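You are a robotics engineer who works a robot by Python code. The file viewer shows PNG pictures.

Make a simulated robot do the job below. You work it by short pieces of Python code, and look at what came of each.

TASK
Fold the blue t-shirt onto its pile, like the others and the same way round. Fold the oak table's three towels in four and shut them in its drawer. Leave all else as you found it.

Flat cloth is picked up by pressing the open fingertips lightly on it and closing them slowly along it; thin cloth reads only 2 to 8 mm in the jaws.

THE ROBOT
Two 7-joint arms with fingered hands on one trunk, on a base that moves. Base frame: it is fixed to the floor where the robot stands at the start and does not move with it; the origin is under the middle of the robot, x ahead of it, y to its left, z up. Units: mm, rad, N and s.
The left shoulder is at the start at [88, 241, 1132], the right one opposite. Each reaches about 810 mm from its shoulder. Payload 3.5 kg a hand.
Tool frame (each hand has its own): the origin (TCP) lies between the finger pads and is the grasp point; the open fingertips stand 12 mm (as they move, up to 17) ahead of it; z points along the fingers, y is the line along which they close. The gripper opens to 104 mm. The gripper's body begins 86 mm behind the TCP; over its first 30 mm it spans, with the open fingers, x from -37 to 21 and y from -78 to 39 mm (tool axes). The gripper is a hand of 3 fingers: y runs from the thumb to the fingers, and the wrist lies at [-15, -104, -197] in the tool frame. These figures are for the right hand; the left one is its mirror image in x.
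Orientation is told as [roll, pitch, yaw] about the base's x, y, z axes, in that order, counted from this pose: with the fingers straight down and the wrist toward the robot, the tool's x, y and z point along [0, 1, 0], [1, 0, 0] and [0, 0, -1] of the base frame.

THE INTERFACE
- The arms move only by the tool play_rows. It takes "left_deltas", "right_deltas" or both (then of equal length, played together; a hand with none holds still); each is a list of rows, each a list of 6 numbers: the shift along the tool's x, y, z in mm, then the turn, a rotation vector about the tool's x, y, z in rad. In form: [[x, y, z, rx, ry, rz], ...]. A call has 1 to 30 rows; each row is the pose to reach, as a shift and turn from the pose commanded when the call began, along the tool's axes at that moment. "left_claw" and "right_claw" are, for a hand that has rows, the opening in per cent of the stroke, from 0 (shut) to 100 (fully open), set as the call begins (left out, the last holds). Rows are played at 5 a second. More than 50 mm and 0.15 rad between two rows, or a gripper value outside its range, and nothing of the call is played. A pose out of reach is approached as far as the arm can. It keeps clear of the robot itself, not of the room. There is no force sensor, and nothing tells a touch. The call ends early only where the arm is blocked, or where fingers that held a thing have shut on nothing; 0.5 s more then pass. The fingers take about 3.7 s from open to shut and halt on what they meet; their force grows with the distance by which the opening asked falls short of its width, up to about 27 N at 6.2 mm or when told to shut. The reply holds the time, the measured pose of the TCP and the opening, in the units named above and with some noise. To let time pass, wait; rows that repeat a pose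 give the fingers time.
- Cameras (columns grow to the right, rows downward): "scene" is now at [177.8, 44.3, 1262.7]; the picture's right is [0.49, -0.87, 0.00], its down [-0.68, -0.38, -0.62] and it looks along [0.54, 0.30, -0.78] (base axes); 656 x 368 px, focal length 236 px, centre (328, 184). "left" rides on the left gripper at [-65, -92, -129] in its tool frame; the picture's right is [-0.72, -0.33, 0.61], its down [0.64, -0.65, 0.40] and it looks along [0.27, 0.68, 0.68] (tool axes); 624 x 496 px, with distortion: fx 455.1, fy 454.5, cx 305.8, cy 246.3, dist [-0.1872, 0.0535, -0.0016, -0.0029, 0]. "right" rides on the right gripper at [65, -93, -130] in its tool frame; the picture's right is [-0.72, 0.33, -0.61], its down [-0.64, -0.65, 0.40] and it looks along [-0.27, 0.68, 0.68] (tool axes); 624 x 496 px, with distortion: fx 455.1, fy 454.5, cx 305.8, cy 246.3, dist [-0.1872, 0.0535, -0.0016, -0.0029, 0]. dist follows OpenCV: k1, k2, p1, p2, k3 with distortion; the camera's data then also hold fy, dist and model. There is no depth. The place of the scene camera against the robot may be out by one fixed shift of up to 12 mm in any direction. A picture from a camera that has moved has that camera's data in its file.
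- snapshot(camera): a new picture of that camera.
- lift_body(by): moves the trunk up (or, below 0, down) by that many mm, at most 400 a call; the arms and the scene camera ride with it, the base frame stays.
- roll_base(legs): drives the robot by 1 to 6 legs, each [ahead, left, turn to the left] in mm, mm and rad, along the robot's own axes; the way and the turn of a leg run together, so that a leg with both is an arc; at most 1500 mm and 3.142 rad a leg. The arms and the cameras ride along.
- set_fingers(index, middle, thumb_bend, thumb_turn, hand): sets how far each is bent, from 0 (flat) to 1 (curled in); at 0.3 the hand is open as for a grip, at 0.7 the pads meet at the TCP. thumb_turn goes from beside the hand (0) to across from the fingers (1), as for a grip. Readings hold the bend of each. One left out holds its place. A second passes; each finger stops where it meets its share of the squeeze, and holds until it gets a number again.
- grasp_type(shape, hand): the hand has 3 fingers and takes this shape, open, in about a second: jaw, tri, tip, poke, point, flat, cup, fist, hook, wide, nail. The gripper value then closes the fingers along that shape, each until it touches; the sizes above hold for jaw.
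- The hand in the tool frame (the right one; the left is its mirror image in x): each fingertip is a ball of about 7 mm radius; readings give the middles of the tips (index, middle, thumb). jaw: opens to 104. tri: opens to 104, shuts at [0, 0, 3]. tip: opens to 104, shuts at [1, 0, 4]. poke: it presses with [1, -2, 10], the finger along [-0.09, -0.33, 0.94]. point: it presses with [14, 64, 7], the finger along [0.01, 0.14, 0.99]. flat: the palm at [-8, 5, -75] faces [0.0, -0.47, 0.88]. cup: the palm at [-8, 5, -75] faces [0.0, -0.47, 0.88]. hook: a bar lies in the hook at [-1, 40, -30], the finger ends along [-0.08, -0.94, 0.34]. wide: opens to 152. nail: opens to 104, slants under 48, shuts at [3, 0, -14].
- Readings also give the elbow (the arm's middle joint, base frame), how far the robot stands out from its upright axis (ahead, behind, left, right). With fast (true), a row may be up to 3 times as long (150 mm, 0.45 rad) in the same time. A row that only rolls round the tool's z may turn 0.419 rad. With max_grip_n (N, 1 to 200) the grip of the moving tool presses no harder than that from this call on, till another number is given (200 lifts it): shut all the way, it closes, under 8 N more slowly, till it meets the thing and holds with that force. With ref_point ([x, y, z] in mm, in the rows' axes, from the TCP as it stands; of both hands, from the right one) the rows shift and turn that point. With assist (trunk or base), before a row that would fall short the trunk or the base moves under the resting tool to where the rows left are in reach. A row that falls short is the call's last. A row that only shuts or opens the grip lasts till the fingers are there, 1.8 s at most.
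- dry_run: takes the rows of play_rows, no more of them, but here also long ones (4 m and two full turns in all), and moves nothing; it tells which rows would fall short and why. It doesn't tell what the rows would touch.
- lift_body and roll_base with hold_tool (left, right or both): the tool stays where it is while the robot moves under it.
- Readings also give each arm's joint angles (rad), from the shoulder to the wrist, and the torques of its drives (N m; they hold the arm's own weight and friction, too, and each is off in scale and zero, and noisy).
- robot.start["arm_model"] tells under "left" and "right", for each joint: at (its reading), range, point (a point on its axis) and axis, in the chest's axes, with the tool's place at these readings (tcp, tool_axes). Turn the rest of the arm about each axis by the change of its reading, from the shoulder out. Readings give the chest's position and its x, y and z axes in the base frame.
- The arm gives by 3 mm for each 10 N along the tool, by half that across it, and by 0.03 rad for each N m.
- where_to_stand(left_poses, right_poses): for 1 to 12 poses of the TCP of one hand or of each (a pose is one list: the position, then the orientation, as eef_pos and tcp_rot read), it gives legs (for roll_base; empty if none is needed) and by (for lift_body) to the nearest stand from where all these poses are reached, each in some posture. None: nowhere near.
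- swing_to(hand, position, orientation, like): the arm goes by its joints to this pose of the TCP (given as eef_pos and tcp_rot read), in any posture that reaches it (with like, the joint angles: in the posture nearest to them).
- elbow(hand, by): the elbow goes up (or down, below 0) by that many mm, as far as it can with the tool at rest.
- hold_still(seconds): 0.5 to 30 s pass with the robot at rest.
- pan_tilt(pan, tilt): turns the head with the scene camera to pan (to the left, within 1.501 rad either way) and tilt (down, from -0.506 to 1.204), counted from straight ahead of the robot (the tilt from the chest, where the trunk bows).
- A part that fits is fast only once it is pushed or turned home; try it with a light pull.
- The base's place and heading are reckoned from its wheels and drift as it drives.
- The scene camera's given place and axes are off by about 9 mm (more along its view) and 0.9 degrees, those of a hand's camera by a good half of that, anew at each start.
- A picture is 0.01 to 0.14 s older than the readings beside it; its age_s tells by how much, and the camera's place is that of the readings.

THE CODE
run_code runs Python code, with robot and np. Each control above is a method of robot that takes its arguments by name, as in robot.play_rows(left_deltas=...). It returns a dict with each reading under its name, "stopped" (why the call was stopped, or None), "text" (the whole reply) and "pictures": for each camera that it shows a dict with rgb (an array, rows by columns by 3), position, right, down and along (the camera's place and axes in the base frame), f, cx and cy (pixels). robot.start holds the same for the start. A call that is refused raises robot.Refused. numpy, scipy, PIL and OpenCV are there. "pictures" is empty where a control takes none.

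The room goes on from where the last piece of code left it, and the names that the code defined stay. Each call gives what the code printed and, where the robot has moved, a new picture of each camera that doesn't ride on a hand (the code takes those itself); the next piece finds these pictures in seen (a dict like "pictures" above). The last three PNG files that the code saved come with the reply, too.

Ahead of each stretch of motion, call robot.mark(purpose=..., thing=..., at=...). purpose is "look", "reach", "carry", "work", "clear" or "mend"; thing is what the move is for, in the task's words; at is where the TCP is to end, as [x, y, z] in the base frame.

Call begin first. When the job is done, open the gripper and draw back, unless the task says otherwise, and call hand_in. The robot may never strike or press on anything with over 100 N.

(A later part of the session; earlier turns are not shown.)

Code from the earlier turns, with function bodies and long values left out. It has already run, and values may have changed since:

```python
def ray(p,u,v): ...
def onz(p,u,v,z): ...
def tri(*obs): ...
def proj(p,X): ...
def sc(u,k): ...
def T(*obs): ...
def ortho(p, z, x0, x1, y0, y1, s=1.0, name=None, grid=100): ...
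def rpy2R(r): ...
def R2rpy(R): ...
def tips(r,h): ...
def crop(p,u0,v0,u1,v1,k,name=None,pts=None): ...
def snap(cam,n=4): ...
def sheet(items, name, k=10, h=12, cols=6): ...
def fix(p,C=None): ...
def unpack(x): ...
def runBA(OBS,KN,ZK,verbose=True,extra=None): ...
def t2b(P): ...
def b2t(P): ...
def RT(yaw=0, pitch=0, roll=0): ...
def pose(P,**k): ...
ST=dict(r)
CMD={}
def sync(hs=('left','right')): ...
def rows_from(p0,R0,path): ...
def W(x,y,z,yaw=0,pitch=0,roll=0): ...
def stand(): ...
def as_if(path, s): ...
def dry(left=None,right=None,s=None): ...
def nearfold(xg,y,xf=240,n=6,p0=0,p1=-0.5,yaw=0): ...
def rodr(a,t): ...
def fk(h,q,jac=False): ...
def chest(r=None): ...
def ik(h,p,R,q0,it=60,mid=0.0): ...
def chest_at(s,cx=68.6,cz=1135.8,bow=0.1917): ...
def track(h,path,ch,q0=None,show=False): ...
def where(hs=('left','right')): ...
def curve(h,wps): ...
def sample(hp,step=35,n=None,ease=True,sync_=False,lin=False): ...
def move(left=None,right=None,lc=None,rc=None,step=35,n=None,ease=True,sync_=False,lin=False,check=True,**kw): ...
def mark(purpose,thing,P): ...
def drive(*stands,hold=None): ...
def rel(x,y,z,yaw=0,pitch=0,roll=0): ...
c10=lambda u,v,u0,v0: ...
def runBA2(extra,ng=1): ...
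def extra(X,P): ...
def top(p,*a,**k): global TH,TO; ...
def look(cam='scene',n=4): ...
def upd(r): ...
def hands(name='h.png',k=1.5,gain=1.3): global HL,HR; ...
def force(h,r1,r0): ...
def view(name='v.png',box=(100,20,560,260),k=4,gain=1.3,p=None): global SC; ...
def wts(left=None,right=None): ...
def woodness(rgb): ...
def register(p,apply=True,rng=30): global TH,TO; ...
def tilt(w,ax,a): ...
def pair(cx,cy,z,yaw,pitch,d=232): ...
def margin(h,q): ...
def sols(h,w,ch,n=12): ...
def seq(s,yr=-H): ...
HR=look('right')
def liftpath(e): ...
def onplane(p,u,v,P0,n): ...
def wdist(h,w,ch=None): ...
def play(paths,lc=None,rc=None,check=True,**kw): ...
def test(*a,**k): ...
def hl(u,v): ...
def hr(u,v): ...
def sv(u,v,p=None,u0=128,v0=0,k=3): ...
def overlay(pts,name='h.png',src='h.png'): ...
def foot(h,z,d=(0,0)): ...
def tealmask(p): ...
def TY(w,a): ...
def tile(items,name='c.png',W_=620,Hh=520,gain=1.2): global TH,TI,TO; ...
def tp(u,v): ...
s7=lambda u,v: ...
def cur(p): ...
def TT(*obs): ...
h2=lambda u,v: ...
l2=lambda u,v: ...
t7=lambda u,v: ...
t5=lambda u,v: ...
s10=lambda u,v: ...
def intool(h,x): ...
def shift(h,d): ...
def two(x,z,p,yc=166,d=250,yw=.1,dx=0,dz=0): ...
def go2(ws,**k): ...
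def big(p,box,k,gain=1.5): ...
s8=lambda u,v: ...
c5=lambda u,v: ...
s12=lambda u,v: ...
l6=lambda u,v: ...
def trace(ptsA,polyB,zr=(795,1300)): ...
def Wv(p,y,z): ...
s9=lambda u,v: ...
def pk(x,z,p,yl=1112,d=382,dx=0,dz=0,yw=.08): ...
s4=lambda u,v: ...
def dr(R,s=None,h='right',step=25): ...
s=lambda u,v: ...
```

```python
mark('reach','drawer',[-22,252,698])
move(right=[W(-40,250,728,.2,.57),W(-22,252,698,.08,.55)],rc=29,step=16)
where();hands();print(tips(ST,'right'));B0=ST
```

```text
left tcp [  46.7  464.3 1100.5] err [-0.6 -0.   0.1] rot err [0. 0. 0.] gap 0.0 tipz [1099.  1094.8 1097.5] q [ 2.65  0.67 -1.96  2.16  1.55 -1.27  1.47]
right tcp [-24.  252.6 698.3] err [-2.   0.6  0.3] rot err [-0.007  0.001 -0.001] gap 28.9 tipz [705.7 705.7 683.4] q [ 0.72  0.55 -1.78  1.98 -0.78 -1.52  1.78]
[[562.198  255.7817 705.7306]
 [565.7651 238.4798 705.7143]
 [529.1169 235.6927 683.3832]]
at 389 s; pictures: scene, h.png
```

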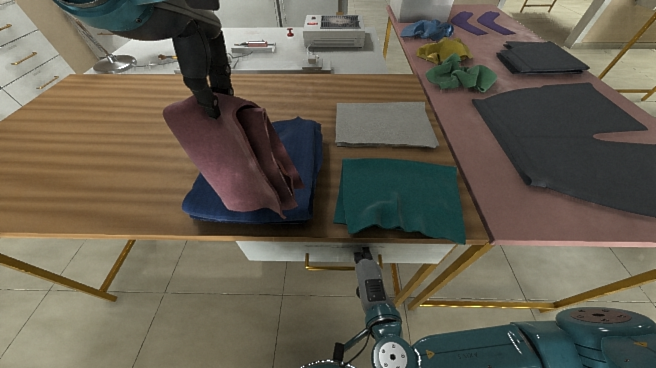

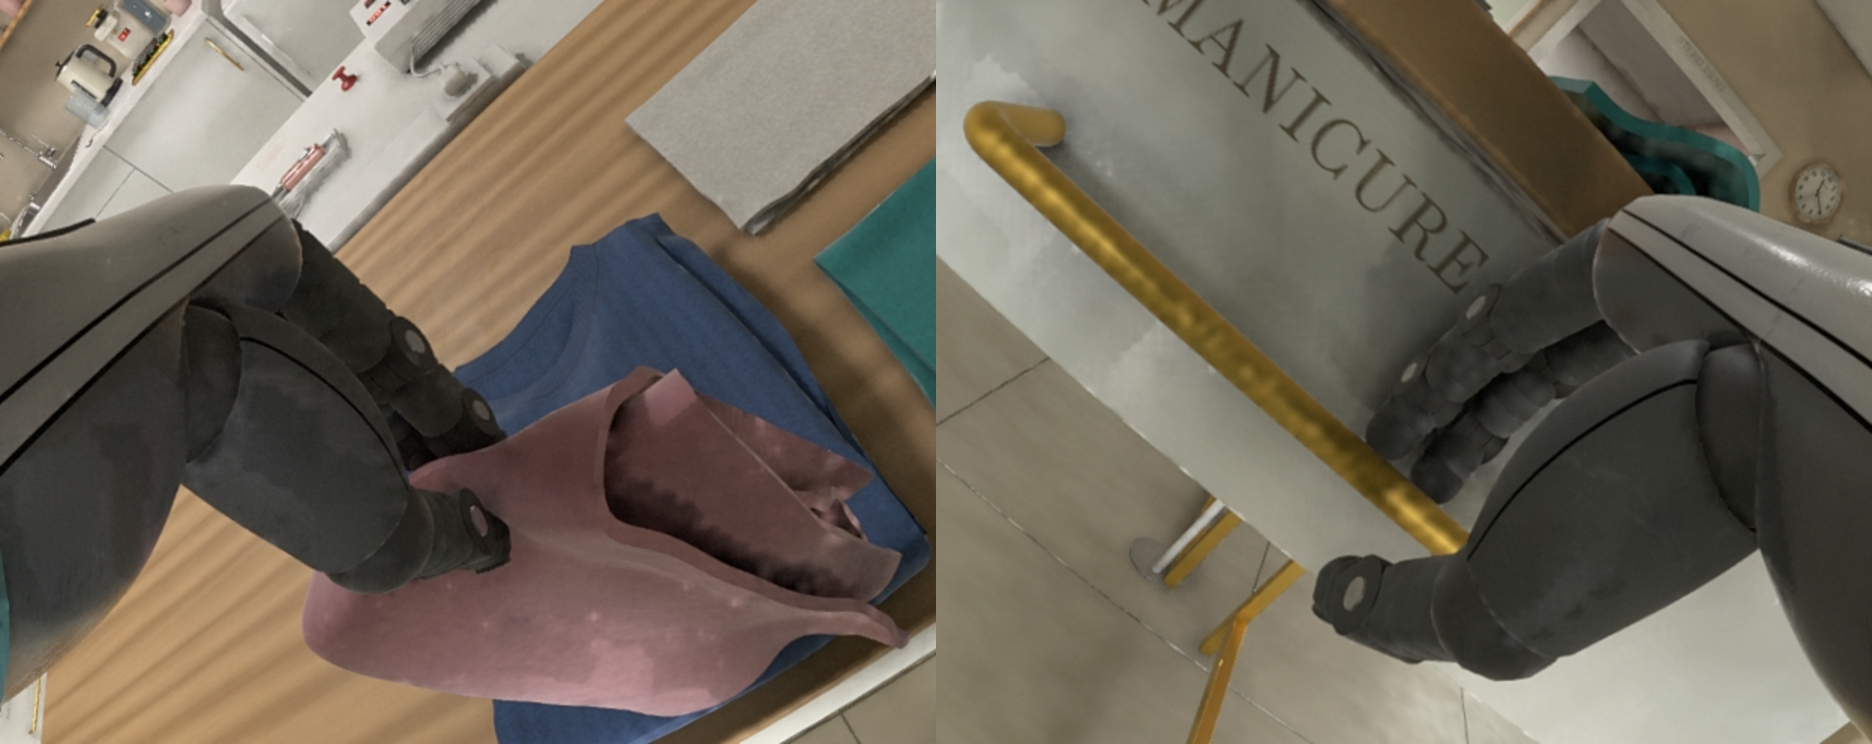

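```python
print('corner',TT(hr(985,122),s(535,594)))
print('post',TT(hr(1055,128),s(536,518)))
for z in (698,701,704):
    print(z,[b2t(onz(cur(HR),sc(u-936,1.5),sc(v,1.5),z)).round() for u,v in((1200,328),(1430,523))])
print(b2t(np.array(tips(ST,'right'))).round(1))
```

```text
corner (array([-26.6, 379.1, 703.2]), [2.2, 2.2])
post (array([ 11.9, 381.6, 701.5]), [2.3, 2.3])
698 [array([-16., 313., 698.]), array([-14., 237., 698.])]
701 [array([-24., 312., 701.]), array([-22., 241., 701.])]
704 [array([-32., 312., 704.]), array([-30., 244., 704.])]
[[ -4.7 260.4 705.7]
 [ -6.3 242.8 705.7]
 [-42.2 250.8 683.4]]
at 389 s; pictures: none, as the robot has not moved
```

```python
move(right=[W(-22,252,696,.08,.55)],rc=0,n=6,max_grip_n=60)
where();print(b2t(np.array(tips(ST,'right'))).round(1))
B0=ST
s0=stand();print(s0)
if ST['right_gripper_gap' if 'right_gripper_gap' in ST else [k for k in ST if 'right' in k and ('gap' in k or 'open' in k or 'grip' in k)][0]] is not None:
    print({k:ST[k] for k in ST if 'right' in k and ('gap' in k or 'open' in k or 'grip' in k)})
hands()
```

```text
left tcp [  48.   464.1 1100.2] err [ 0.6 -0.2 -0.2] rot err [ 0.002 -0.    -0.   ] gap 0.0 tipz [1098.7 1094.5 1097.3] q [ 2.65  0.67 -1.96  2.16  1.55 -1.27  1.47]
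right tcp [-20.2 251.2 693.3] err [ 1.8 -0.8 -2.7] rot err [-0.002  0.     0.003] gap 0.0 tipz [691.9 691.2 690. ] q [ 0.72  0.55 -1.78  1.96 -0.78 -1.51  1.79]
[[-15.1 256.5 691.9]
 [-19.  239.7 691.2]
 [-23.4 251.5 690. ]]
[-417.3448  328.5665    0.0087]
{'right_finger_gap': 0.0}
at 392 s; pictures: scene, h.png
```

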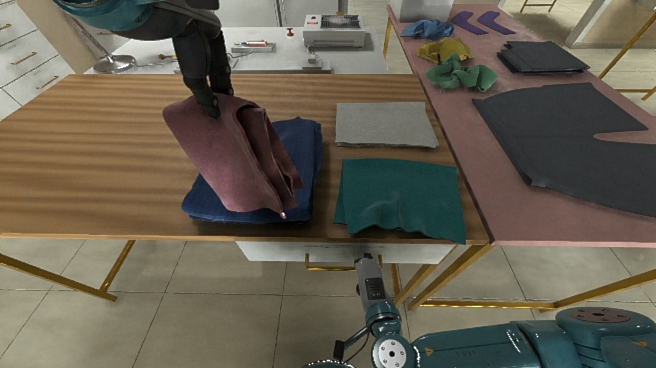

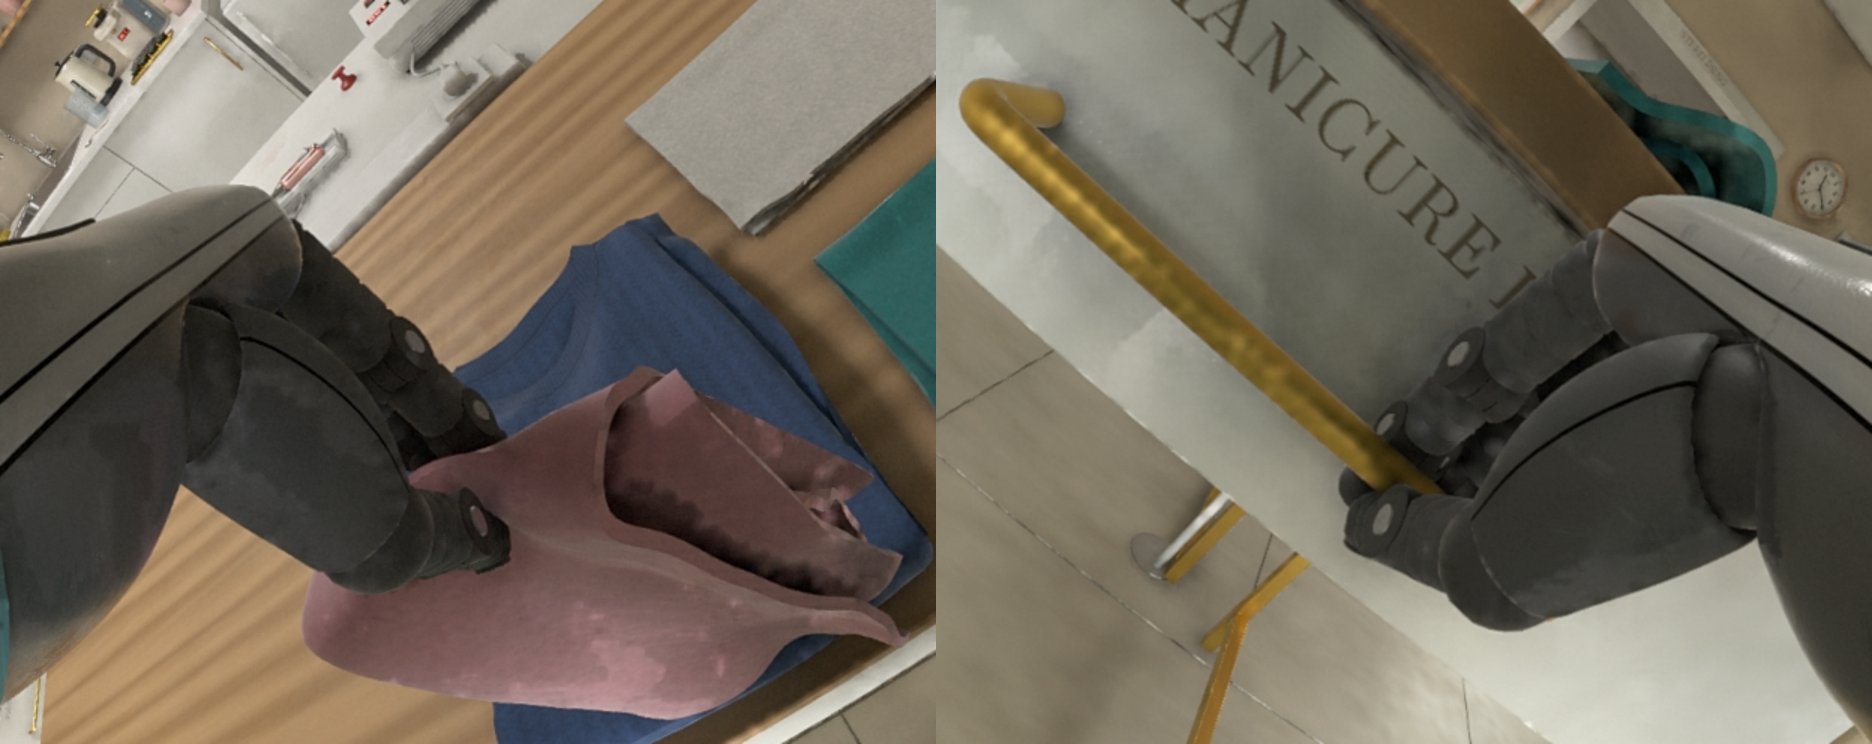

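```python
mark('work','drawer',[-212,252,696])
r=drive((s0[0]-190,s0[1],s0[2]))
print(r['stopped']);where();print(force('right',ST,B0).round(1))
view(box=(128,60,528,368),k=4);hands()
```

```text
stand [-608.646  327.814    0.01 ]
None
left tcp [-141.9  466.  1100. ] err [0. 0. 0.] rot err [0. 0. 0.] gap 0.0 tipz [1098.5 1094.3 1097.1] q [ 2.65  0.67 -1.96  2.16  1.55 -1.27  1.47]
right tcp [-207.9  251.9  692.9] err [0. 0. 0.] rot err [0. 0. 0.] gap 0.0 tipz [691.4 690.8 689.8] q [ 0.72  0.55 -1.78  1.96 -0.78 -1.51  1.79]
[0. 0. 0.]
at 395 s; pictures: scene, v.png, h.png
```

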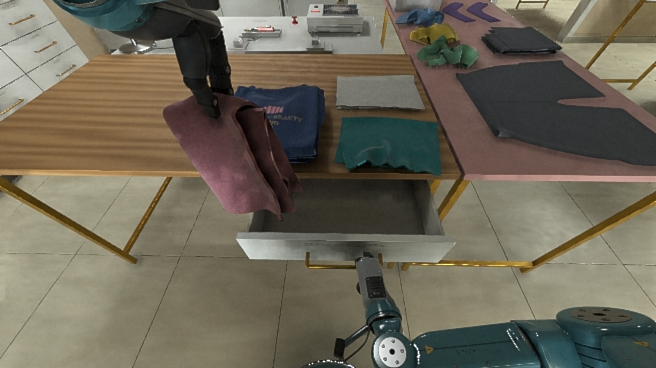

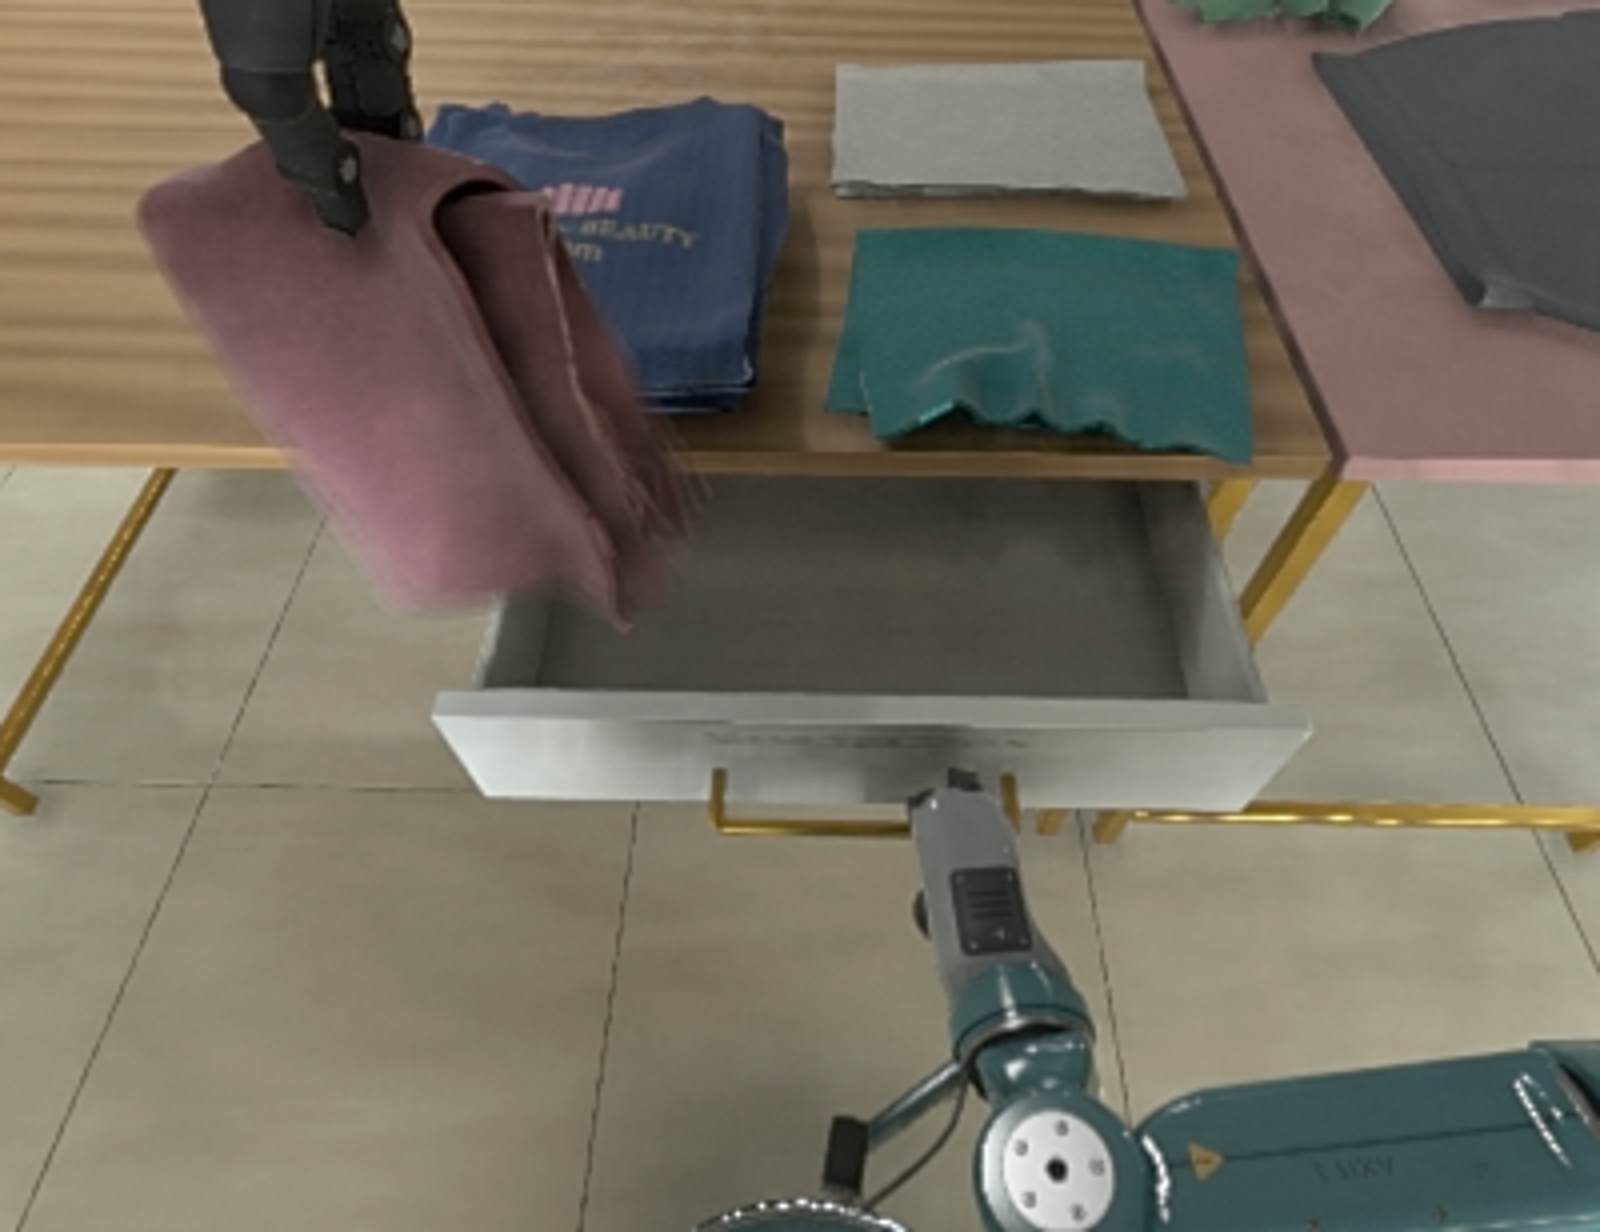

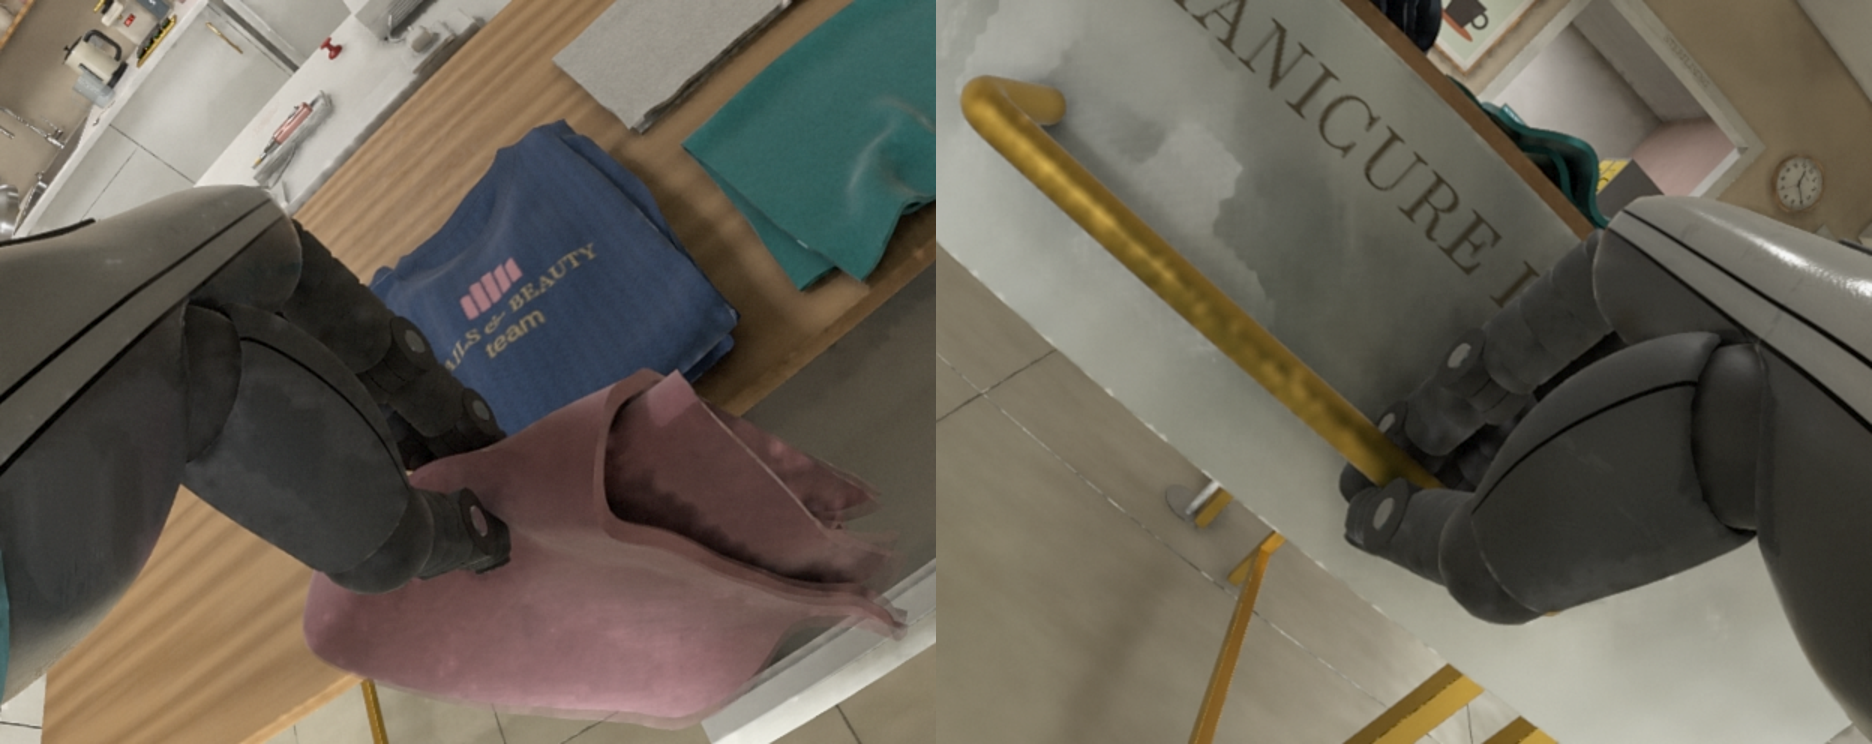

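```python
view(box=(220,165,470,275),k=7,gain=2.0);register(SC);sync();print(stand());where()
s=lambda u,v:sv(u,v,None,128,60,4)
def OZ(u,v,z): 
    p,a,b=s(u,v);return b2t(onz(cur(p),a,b,z)).round()
for z in (650,660,670):
    print(z,'floor L',OZ(540,685,z),OZ(553,600,z),'floor R',OZ(1188,695,z),OZ(1140,484,z))
for z in (755,765,772):
    print(z,'wall top L',OZ(485,688,z),OZ(510,598,z),'R',OZ(1258,700,z),OZ(1200,484,z),'front',OZ(442,692,z),OZ(432,714,z),OZ(1302,708,z),OZ(1312,728,z))
```

```text
reg [-3.1741  0.4869 -0.0028] {'far': (58, -2.2), 'near': (40, 0.1), 'left': (23, -1.2), 'right': (17, -2.1)}
[-605.4874  324.796     0.0125]
left tcp [-139.2  464.2 1100. ] err [0. 0. 0.] rot err [0. 0. 0.] gap 0.0 tipz [1098.5 1094.3 1097.1] q [ 2.65  0.67 -1.96  2.16  1.55 -1.27  1.47]
right tcp [-204.5  250.   692.9] err [0. 0. 0.] rot err [0. 0. 0.] gap 0.0 tipz [691.4 690.8 689.8] q [ 0.72  0.55 -1.78  1.96 -0.78 -1.51  1.79]
650 floor L [-90. 524. 650.] [-16. 529. 650.] floor R [-89.  55. 650.] [109.  50. 650.]
660 floor L [-95. 521. 660.] [-23. 525. 660.] floor R [-94.  59. 660.] [101.  54. 660.]
670 floor L [-100.  518.  670.] [-29. 522. 670.] floor R [-99.  63. 670.] [ 92.  58. 670.]
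755 wall top L [-147.  522.  755.] [-82. 521. 755.] R [-146.   59.  755.] [ 21.  53. 755.] front [-150.  548.  755.] [-165.  550.  755.] [-151.   34.  755.] [-164.   32.  755.]
765 wall top L [-152.  518.  765.] [-89. 518. 765.] R [-151.   64.  765.] [ 13.  58. 765.] front [-155.  543.  765.] [-170.  546.  765.] [-156.   40.  765.] [-168.   38.  765.]
772 wall top L [-156.  516.  772.] [-93. 515. 772.] R [-155.   67.  772.] [  7.  62. 772.] front [-159.  540.  772.] [-173.  542.  772.] [-160.   44.  772.] [-172.   42.  772.]
at 398 s; pictures: v.png
```

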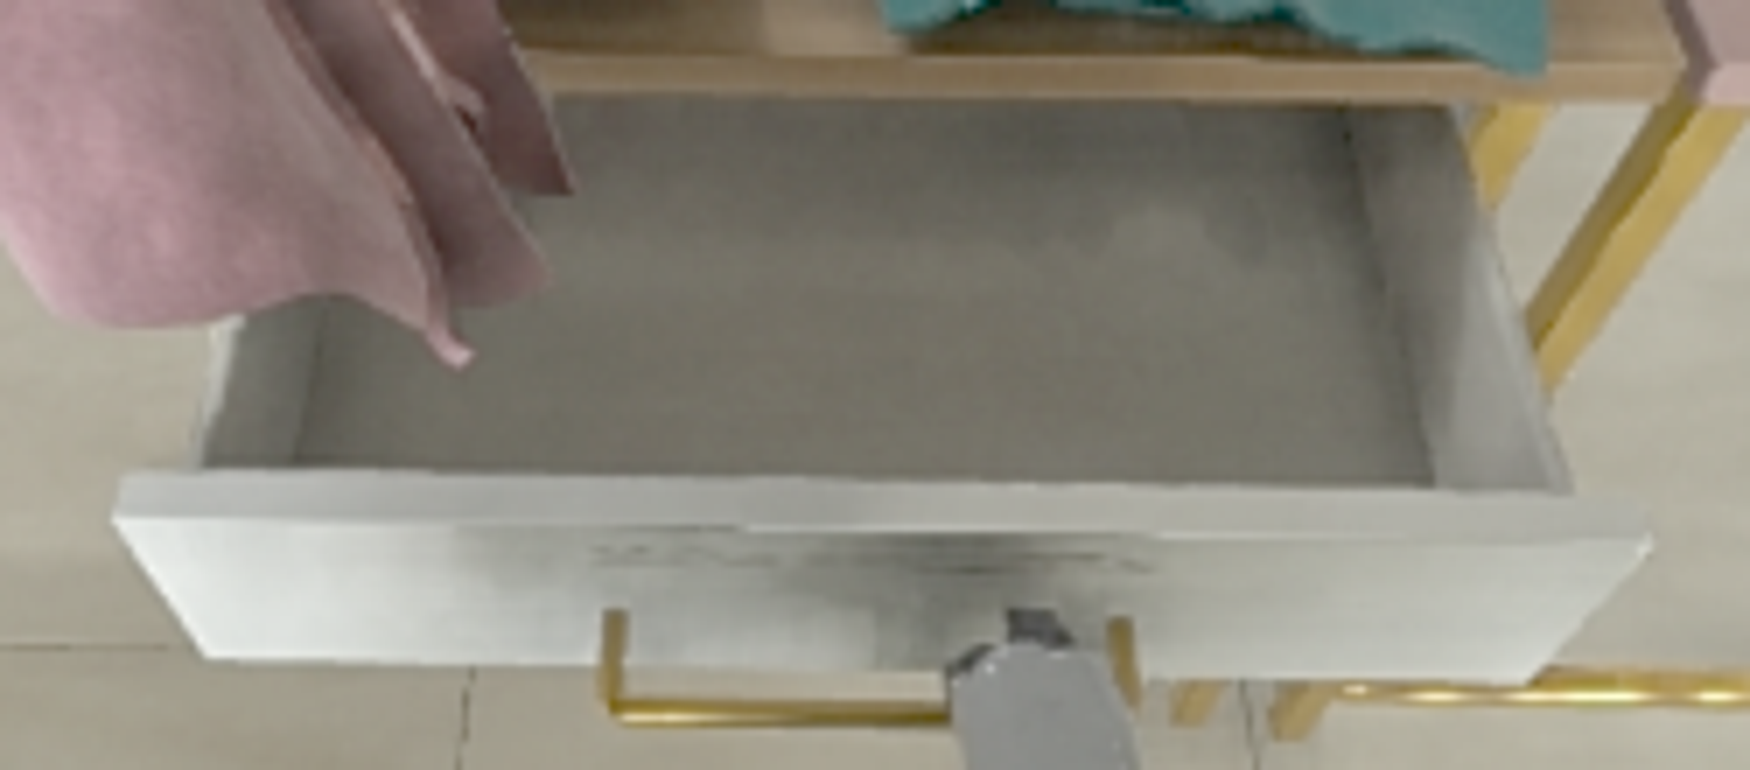

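```python
mark('work','drawer',[-294,250,694])
s0=stand()
r=drive((s0[0]-85,s0[1],s0[2]),hold='right');print(r['stopped']);where()
B0=dict(ST)
p0=b2t(CMD['right'][0]);R0=CMD['right'][1]
try:
    move(right=[(t2b(p0+[-45,0,0]),R0)],n=5)
    f=force('right',ST,B0);print(f.round(1));where()
    e=b2t(ST['right_eef_pos'])[0]-(p0[0]-45)
    if e<5:
        move(right=[(t2b(p0+[-88,0,0]),R0)],n=5)
        print(force('right',ST,B0).round(1));where()
except SystemError as ex: print(ex)
view(box=(128,60,528,368),k=4)
```

```text
stand [-691.447  320.608    0.02 ]
None
left tcp [-225.4  464.8 1100.1] err [0. 0. 0.] rot err [0. 0. 0.] gap 0.0 tipz [1098.6 1094.4 1097.2] q [ 2.65  0.67 -1.96  2.16  1.55 -1.27  1.47]
right tcp [-204.3  250.2  692.5] err [ 0.2  0.3 -0.4] rot err [0.002 0.001 0.003] gap 0.0 tipz [691.4 690.6 689.4] q [ 0.83  0.52 -1.67  1.79 -0.63 -1.31  1.8 ]
[-21.8  -3.6   5.4]
left tcp [-224.1  465.  1099.7] err [ 1.3  0.1 -0.4] rot err [0. 0. 0.] gap 0.0 tipz [1098.2 1094.  1096.8] q [ 2.65  0.67 -1.96  2.16  1.55 -1.27  1.47]
right tcp [-241.3  249.   691.9] err [ 8.3 -0.9 -1. ] rot err [-0.001 -0.004  0.011] gap 0.0 tipz [690.6 691.  689.8] q [ 0.76  0.54 -1.69  1.87 -0.7  -1.4   1.79]
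at 402 s; pictures: scene, v.png
```

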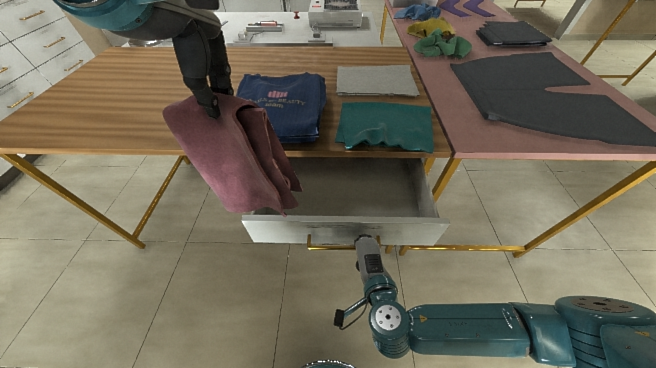

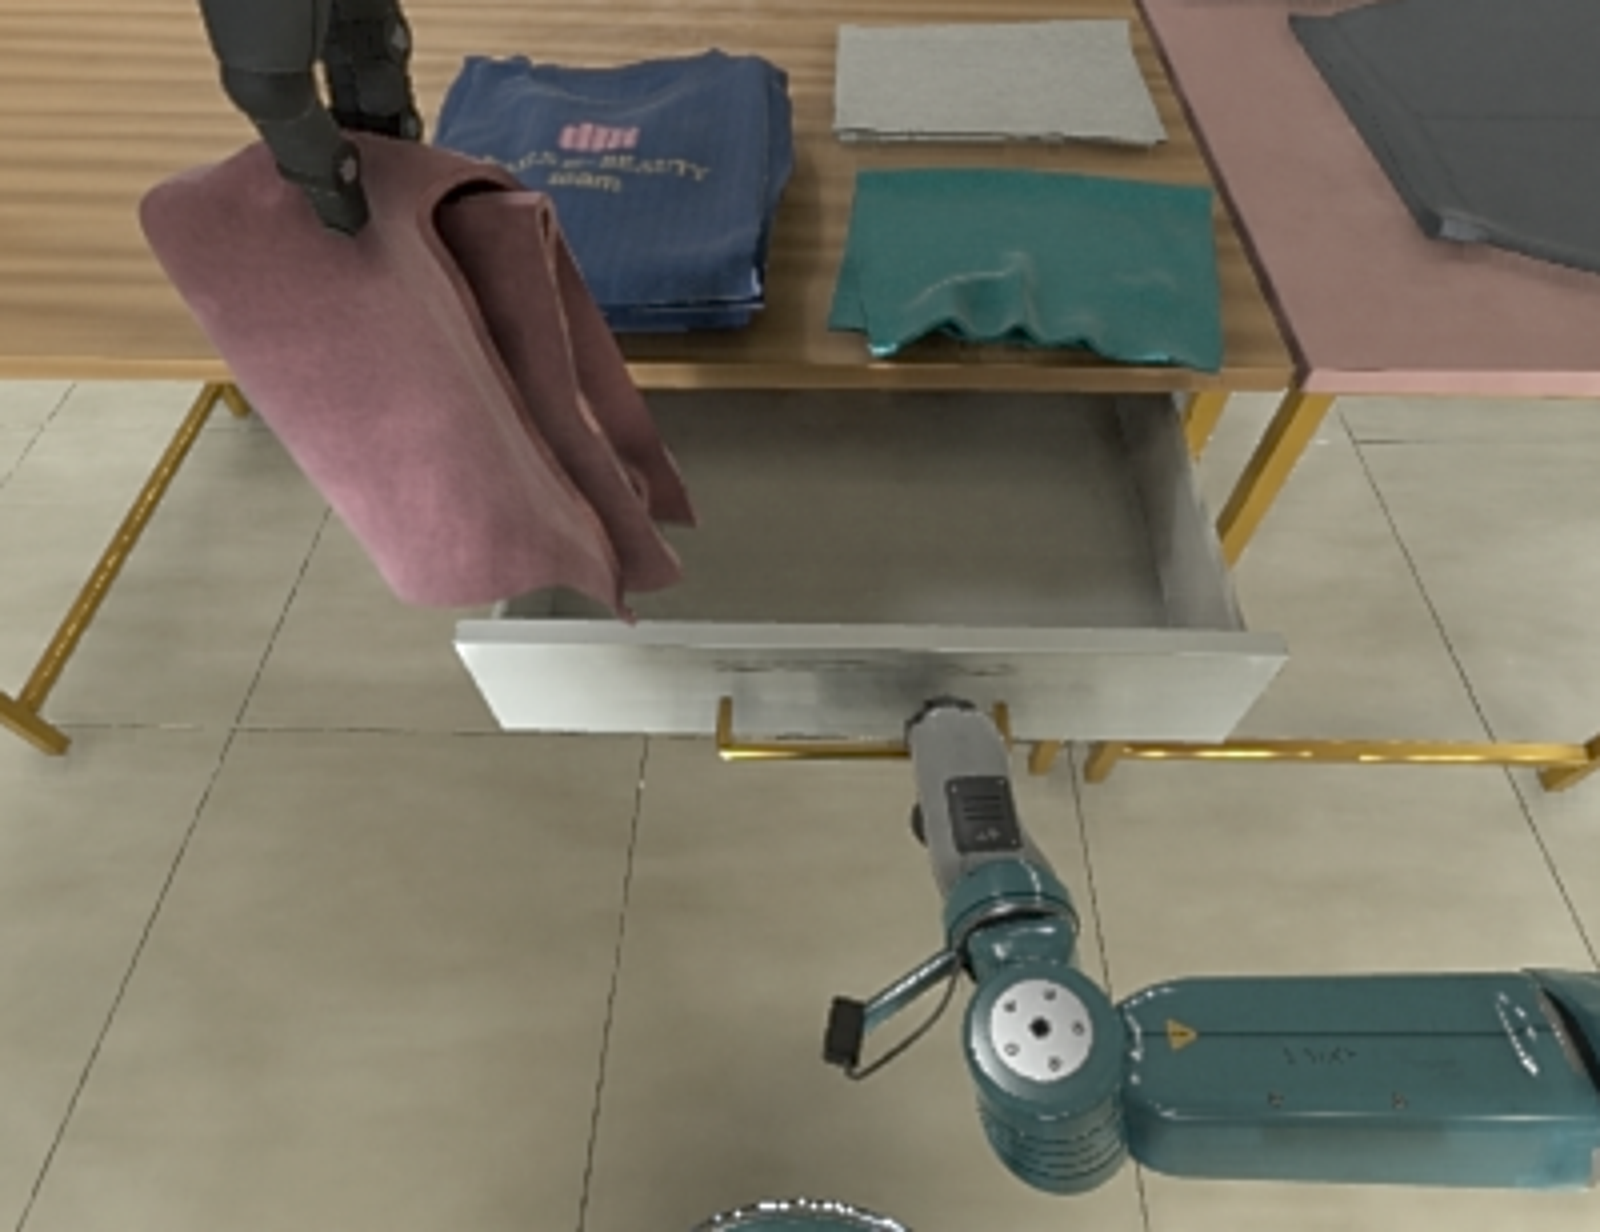

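```python
xa=b2t(ST['right_eef_pos'])[0]
move(right=[(t2b(p0+[-52,0,0]),R0)],n=2)
print(force('right',ST,B0).round(1),b2t(ST['right_eef_pos'])[0]-xa);where()
print(b2t(np.array(tips(ST,'right'))).round(1))
hands()
```

```text
[-22.6  -3.7   5.7] -6.704863024120357
left tcp [-224.1  465.  1099.6] err [ 1.3  0.1 -0.5] rot err [0. 0. 0.] gap 0.0 tipz [1098.1 1093.9 1096.7] q [ 2.65  0.67 -1.96  2.16  1.55 -1.27  1.47]
right tcp [-248.   249.   691.9] err [ 8.6 -1.  -1. ] rot err [-0.001 -0.004  0.011] gap 0.0 tipz [690.6 691.  689.8] q [ 0.77  0.54 -1.71  1.89 -0.71 -1.42  1.8 ]
[[-241.1  257.   690.6]
 [-246.5  241.2  691. ]
 [-250.6  251.8  689.8]]
at 404 s; pictures: scene, h.png
```

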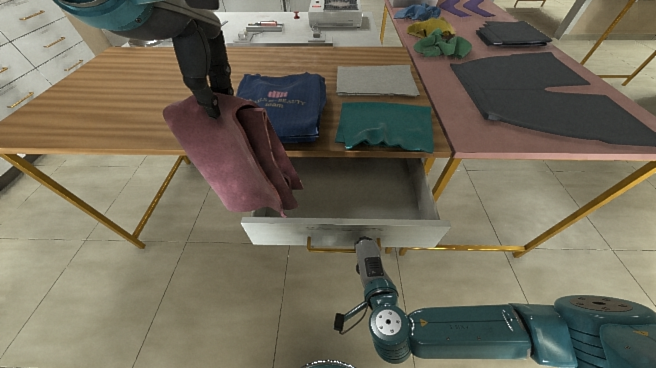

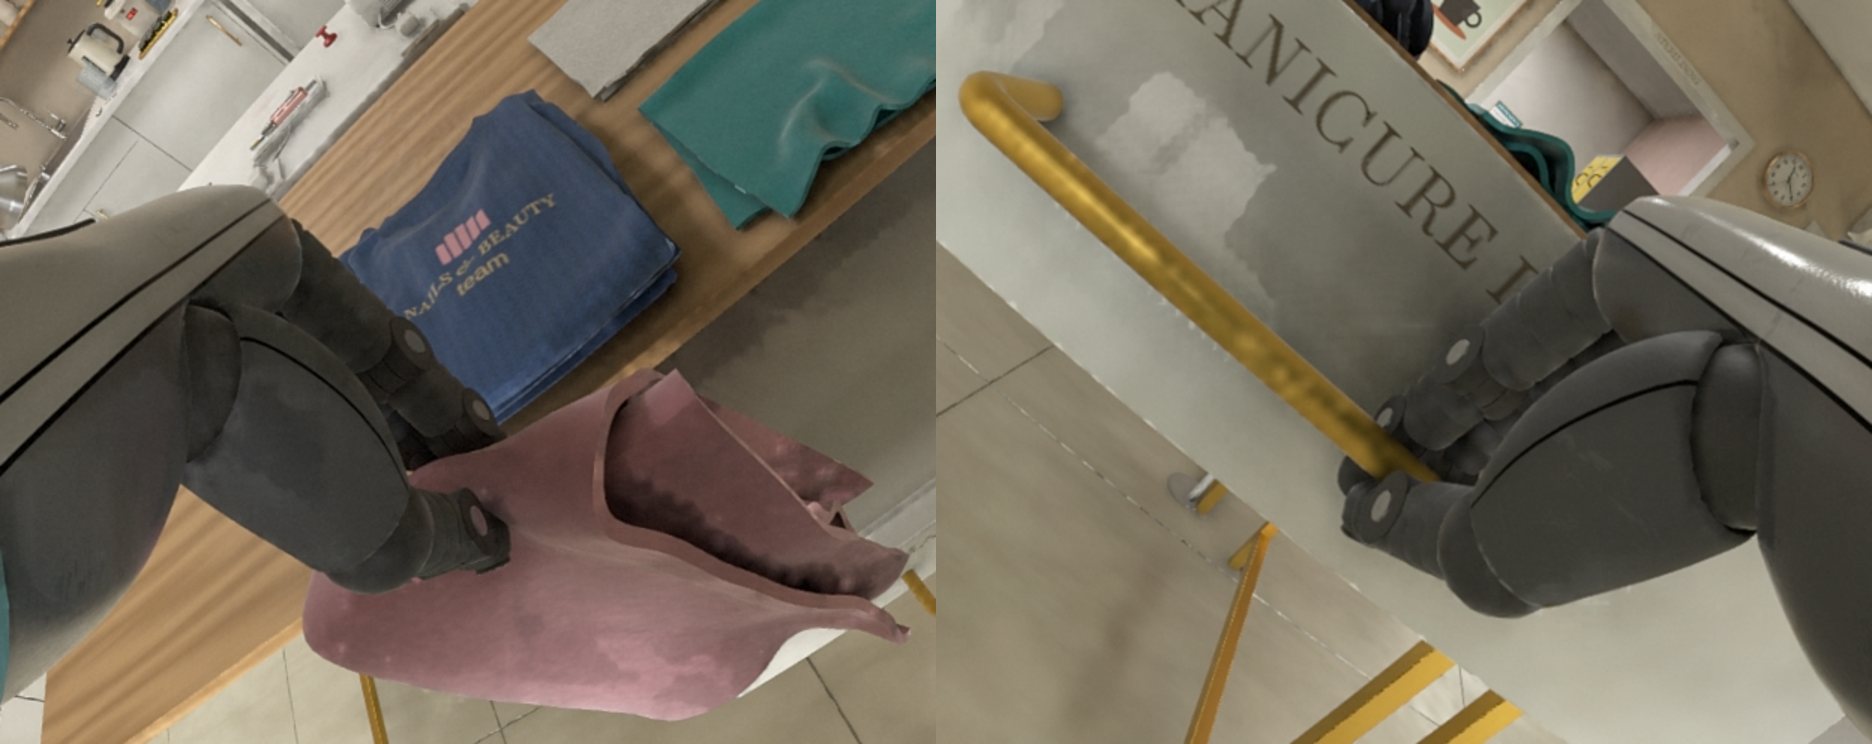

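```python
try:
    move(right=[(t2b(p0+[-76,0,0]),R0)],n=3)
    e=b2t(ST['right_eef_pos'])[0]-(p0[0]-76);print(force('right',ST,B0).round(1),e)
    if e<11:
        move(right=[(t2b(p0+[-100,0,0]),R0)],n=3)
        e=b2t(ST['right_eef_pos'])[0]-(p0[0]-100);print(force('right',ST,B0).round(1),e)
except SystemError as ex: print(ex)
where();view(box=(128,60,528,368),k=4)
```

```text
[-23.3  -3.4   5.1] 8.232668638737778
[-25.1  -3.1   5. ] 9.01482791690097
left tcp [-223.9  465.  1099.6] err [ 1.4  0.2 -0.5] rot err [0. 0. 0.] gap 0.0 tipz [1098.1 1093.9 1096.7] q [ 2.65  0.67 -1.96  2.16  1.55 -1.27  1.47]
right tcp [-295.5  248.9  691.8] err [ 9.  -1.1 -1.1] rot err [-0.003 -0.004  0.011] gap 0.0 tipz [690.5 689.4 689.7] q [ 0.69  0.55 -1.76  1.96 -0.8  -1.52  1.79]
at 406 s; pictures: scene, v.png
```

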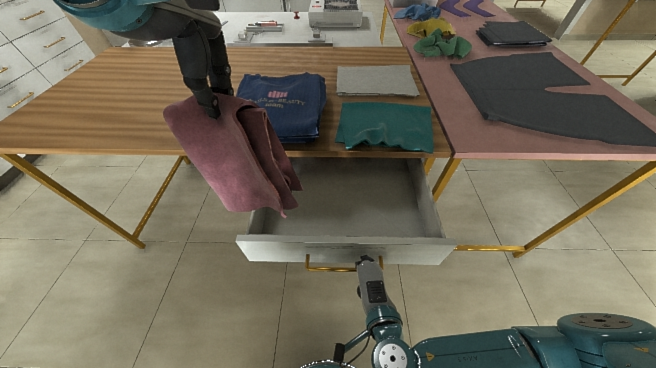

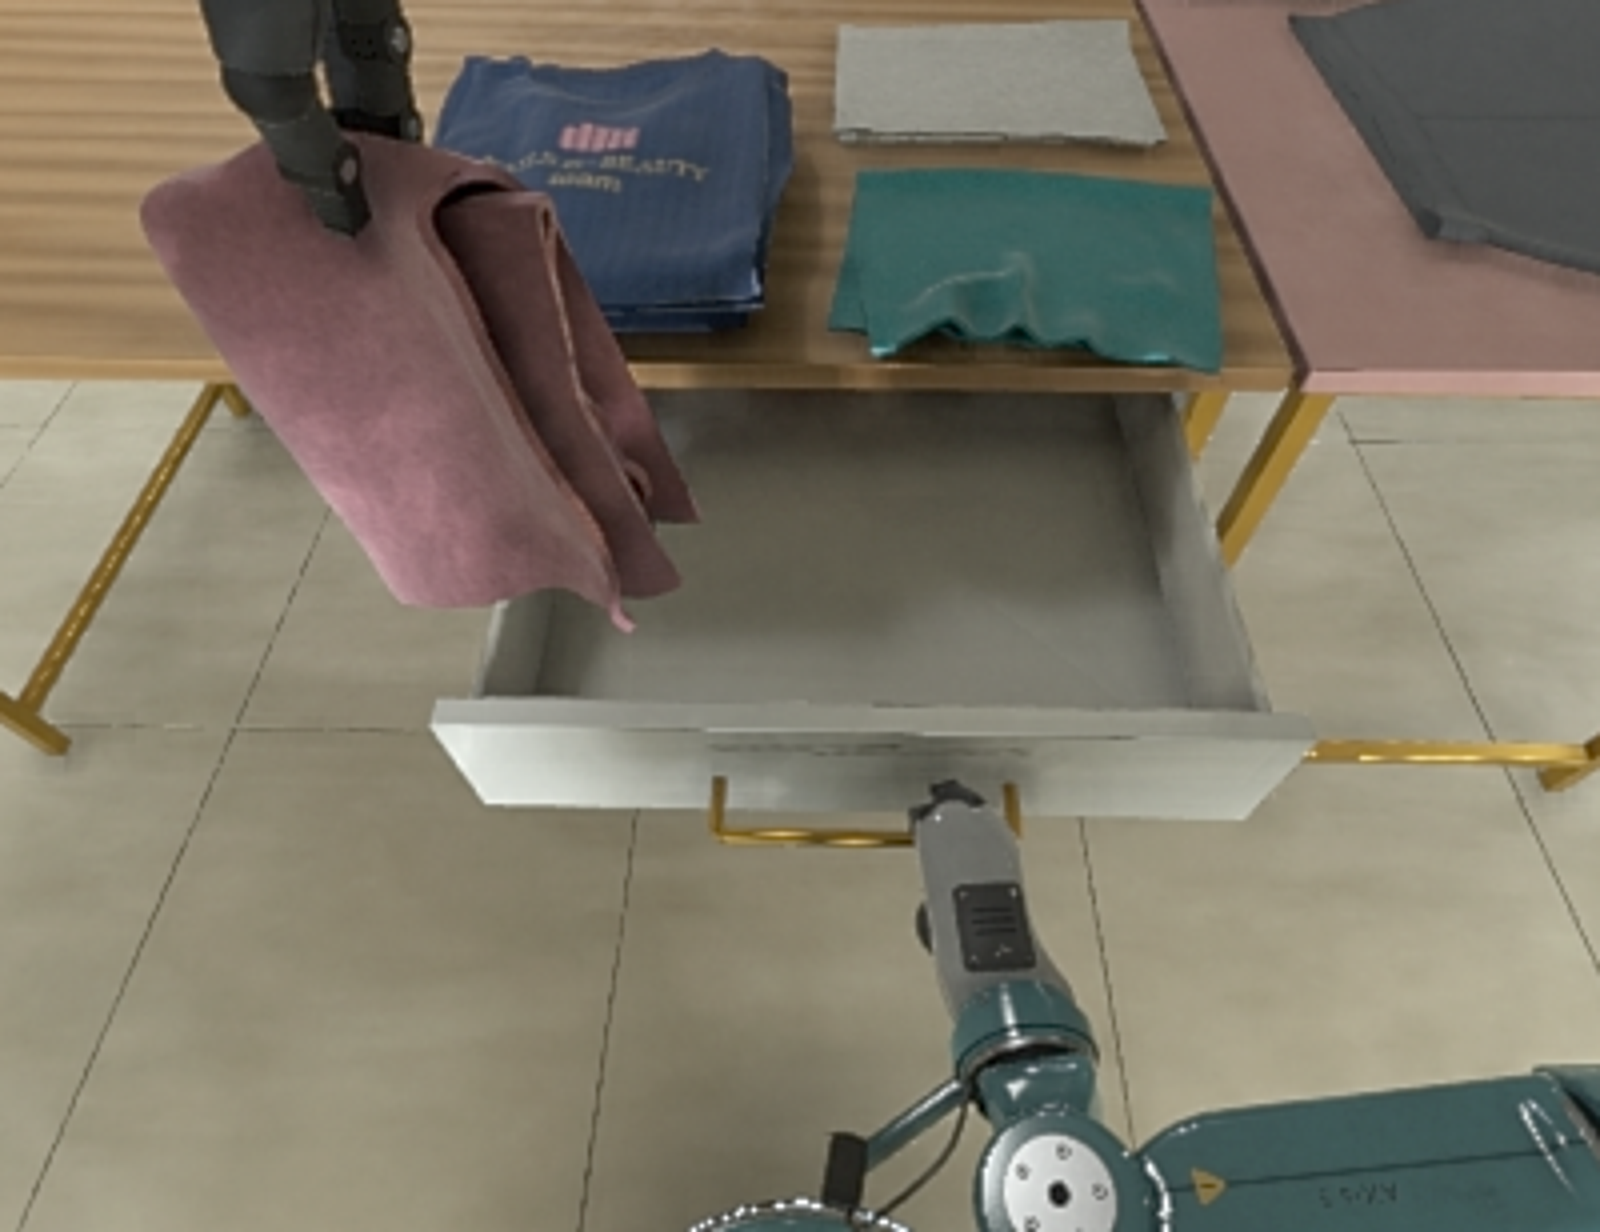

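```python
mark('clear','drawer',[-170,110,900])
path=[W(-312,247,728,.2,.57),W(-314,242,782,.65,.68),W(-279,215,850,.9,.6),W(-170,110,900,1.35,.45)]
print(dr(path))
pm=b2t(ST['right_eef_pos'])
move(right=[(t2b(pm+[0,0,1.5]),R0)],rc=29,n=5)
where()
move(right=path,step=32)
where();view(box=(128,60,528,368),k=4);register(SC);sync();hands()
```

```text
every row is in reach
left tcp [-226.1  465.2 1100.4] err [-0.7  0.4  0.3] rot err [-0.002  0.     0.   ] gap 0.0 tipz [1098.9 1094.7 1097.4] q [ 2.65  0.67 -1.96  2.16  1.55 -1.27  1.47]
right tcp [-298.   251.   693.3] err [-2.5  2.1  0. ] rot err [0.002 0.005 0.   ] gap 30.0 tipz [701.9 700.7 678.5] q [ 0.69  0.56 -1.76  1.97 -0.8  -1.51  1.78]
left tcp [-225.4  465.  1100.2] err [-0.   0.2  0.1] rot err [0. 0. 0.] gap 0.0 tipz [1098.7 1094.5 1097.3] q [ 2.65  0.67 -1.96  2.16  1.55 -1.27  1.48]
right tcp [-169.7  110.2  899.5] err [ 0.3  0.2 -0.5] rot err [-0.004 -0.002  0.003] gap 31.2 tipz [905.6 905.2 886.5] q [ 1.61  1.14 -1.7   1.61 -0.48  0.81  1.65]
reg [0.3892 1.2961 0.0021] {'far': (58, 0.0), 'near': (37, -0.2), 'left': (28, -0.9), 'right': (16, -3.1)}
at 411 s; pictures: scene, v.png, h.png
```

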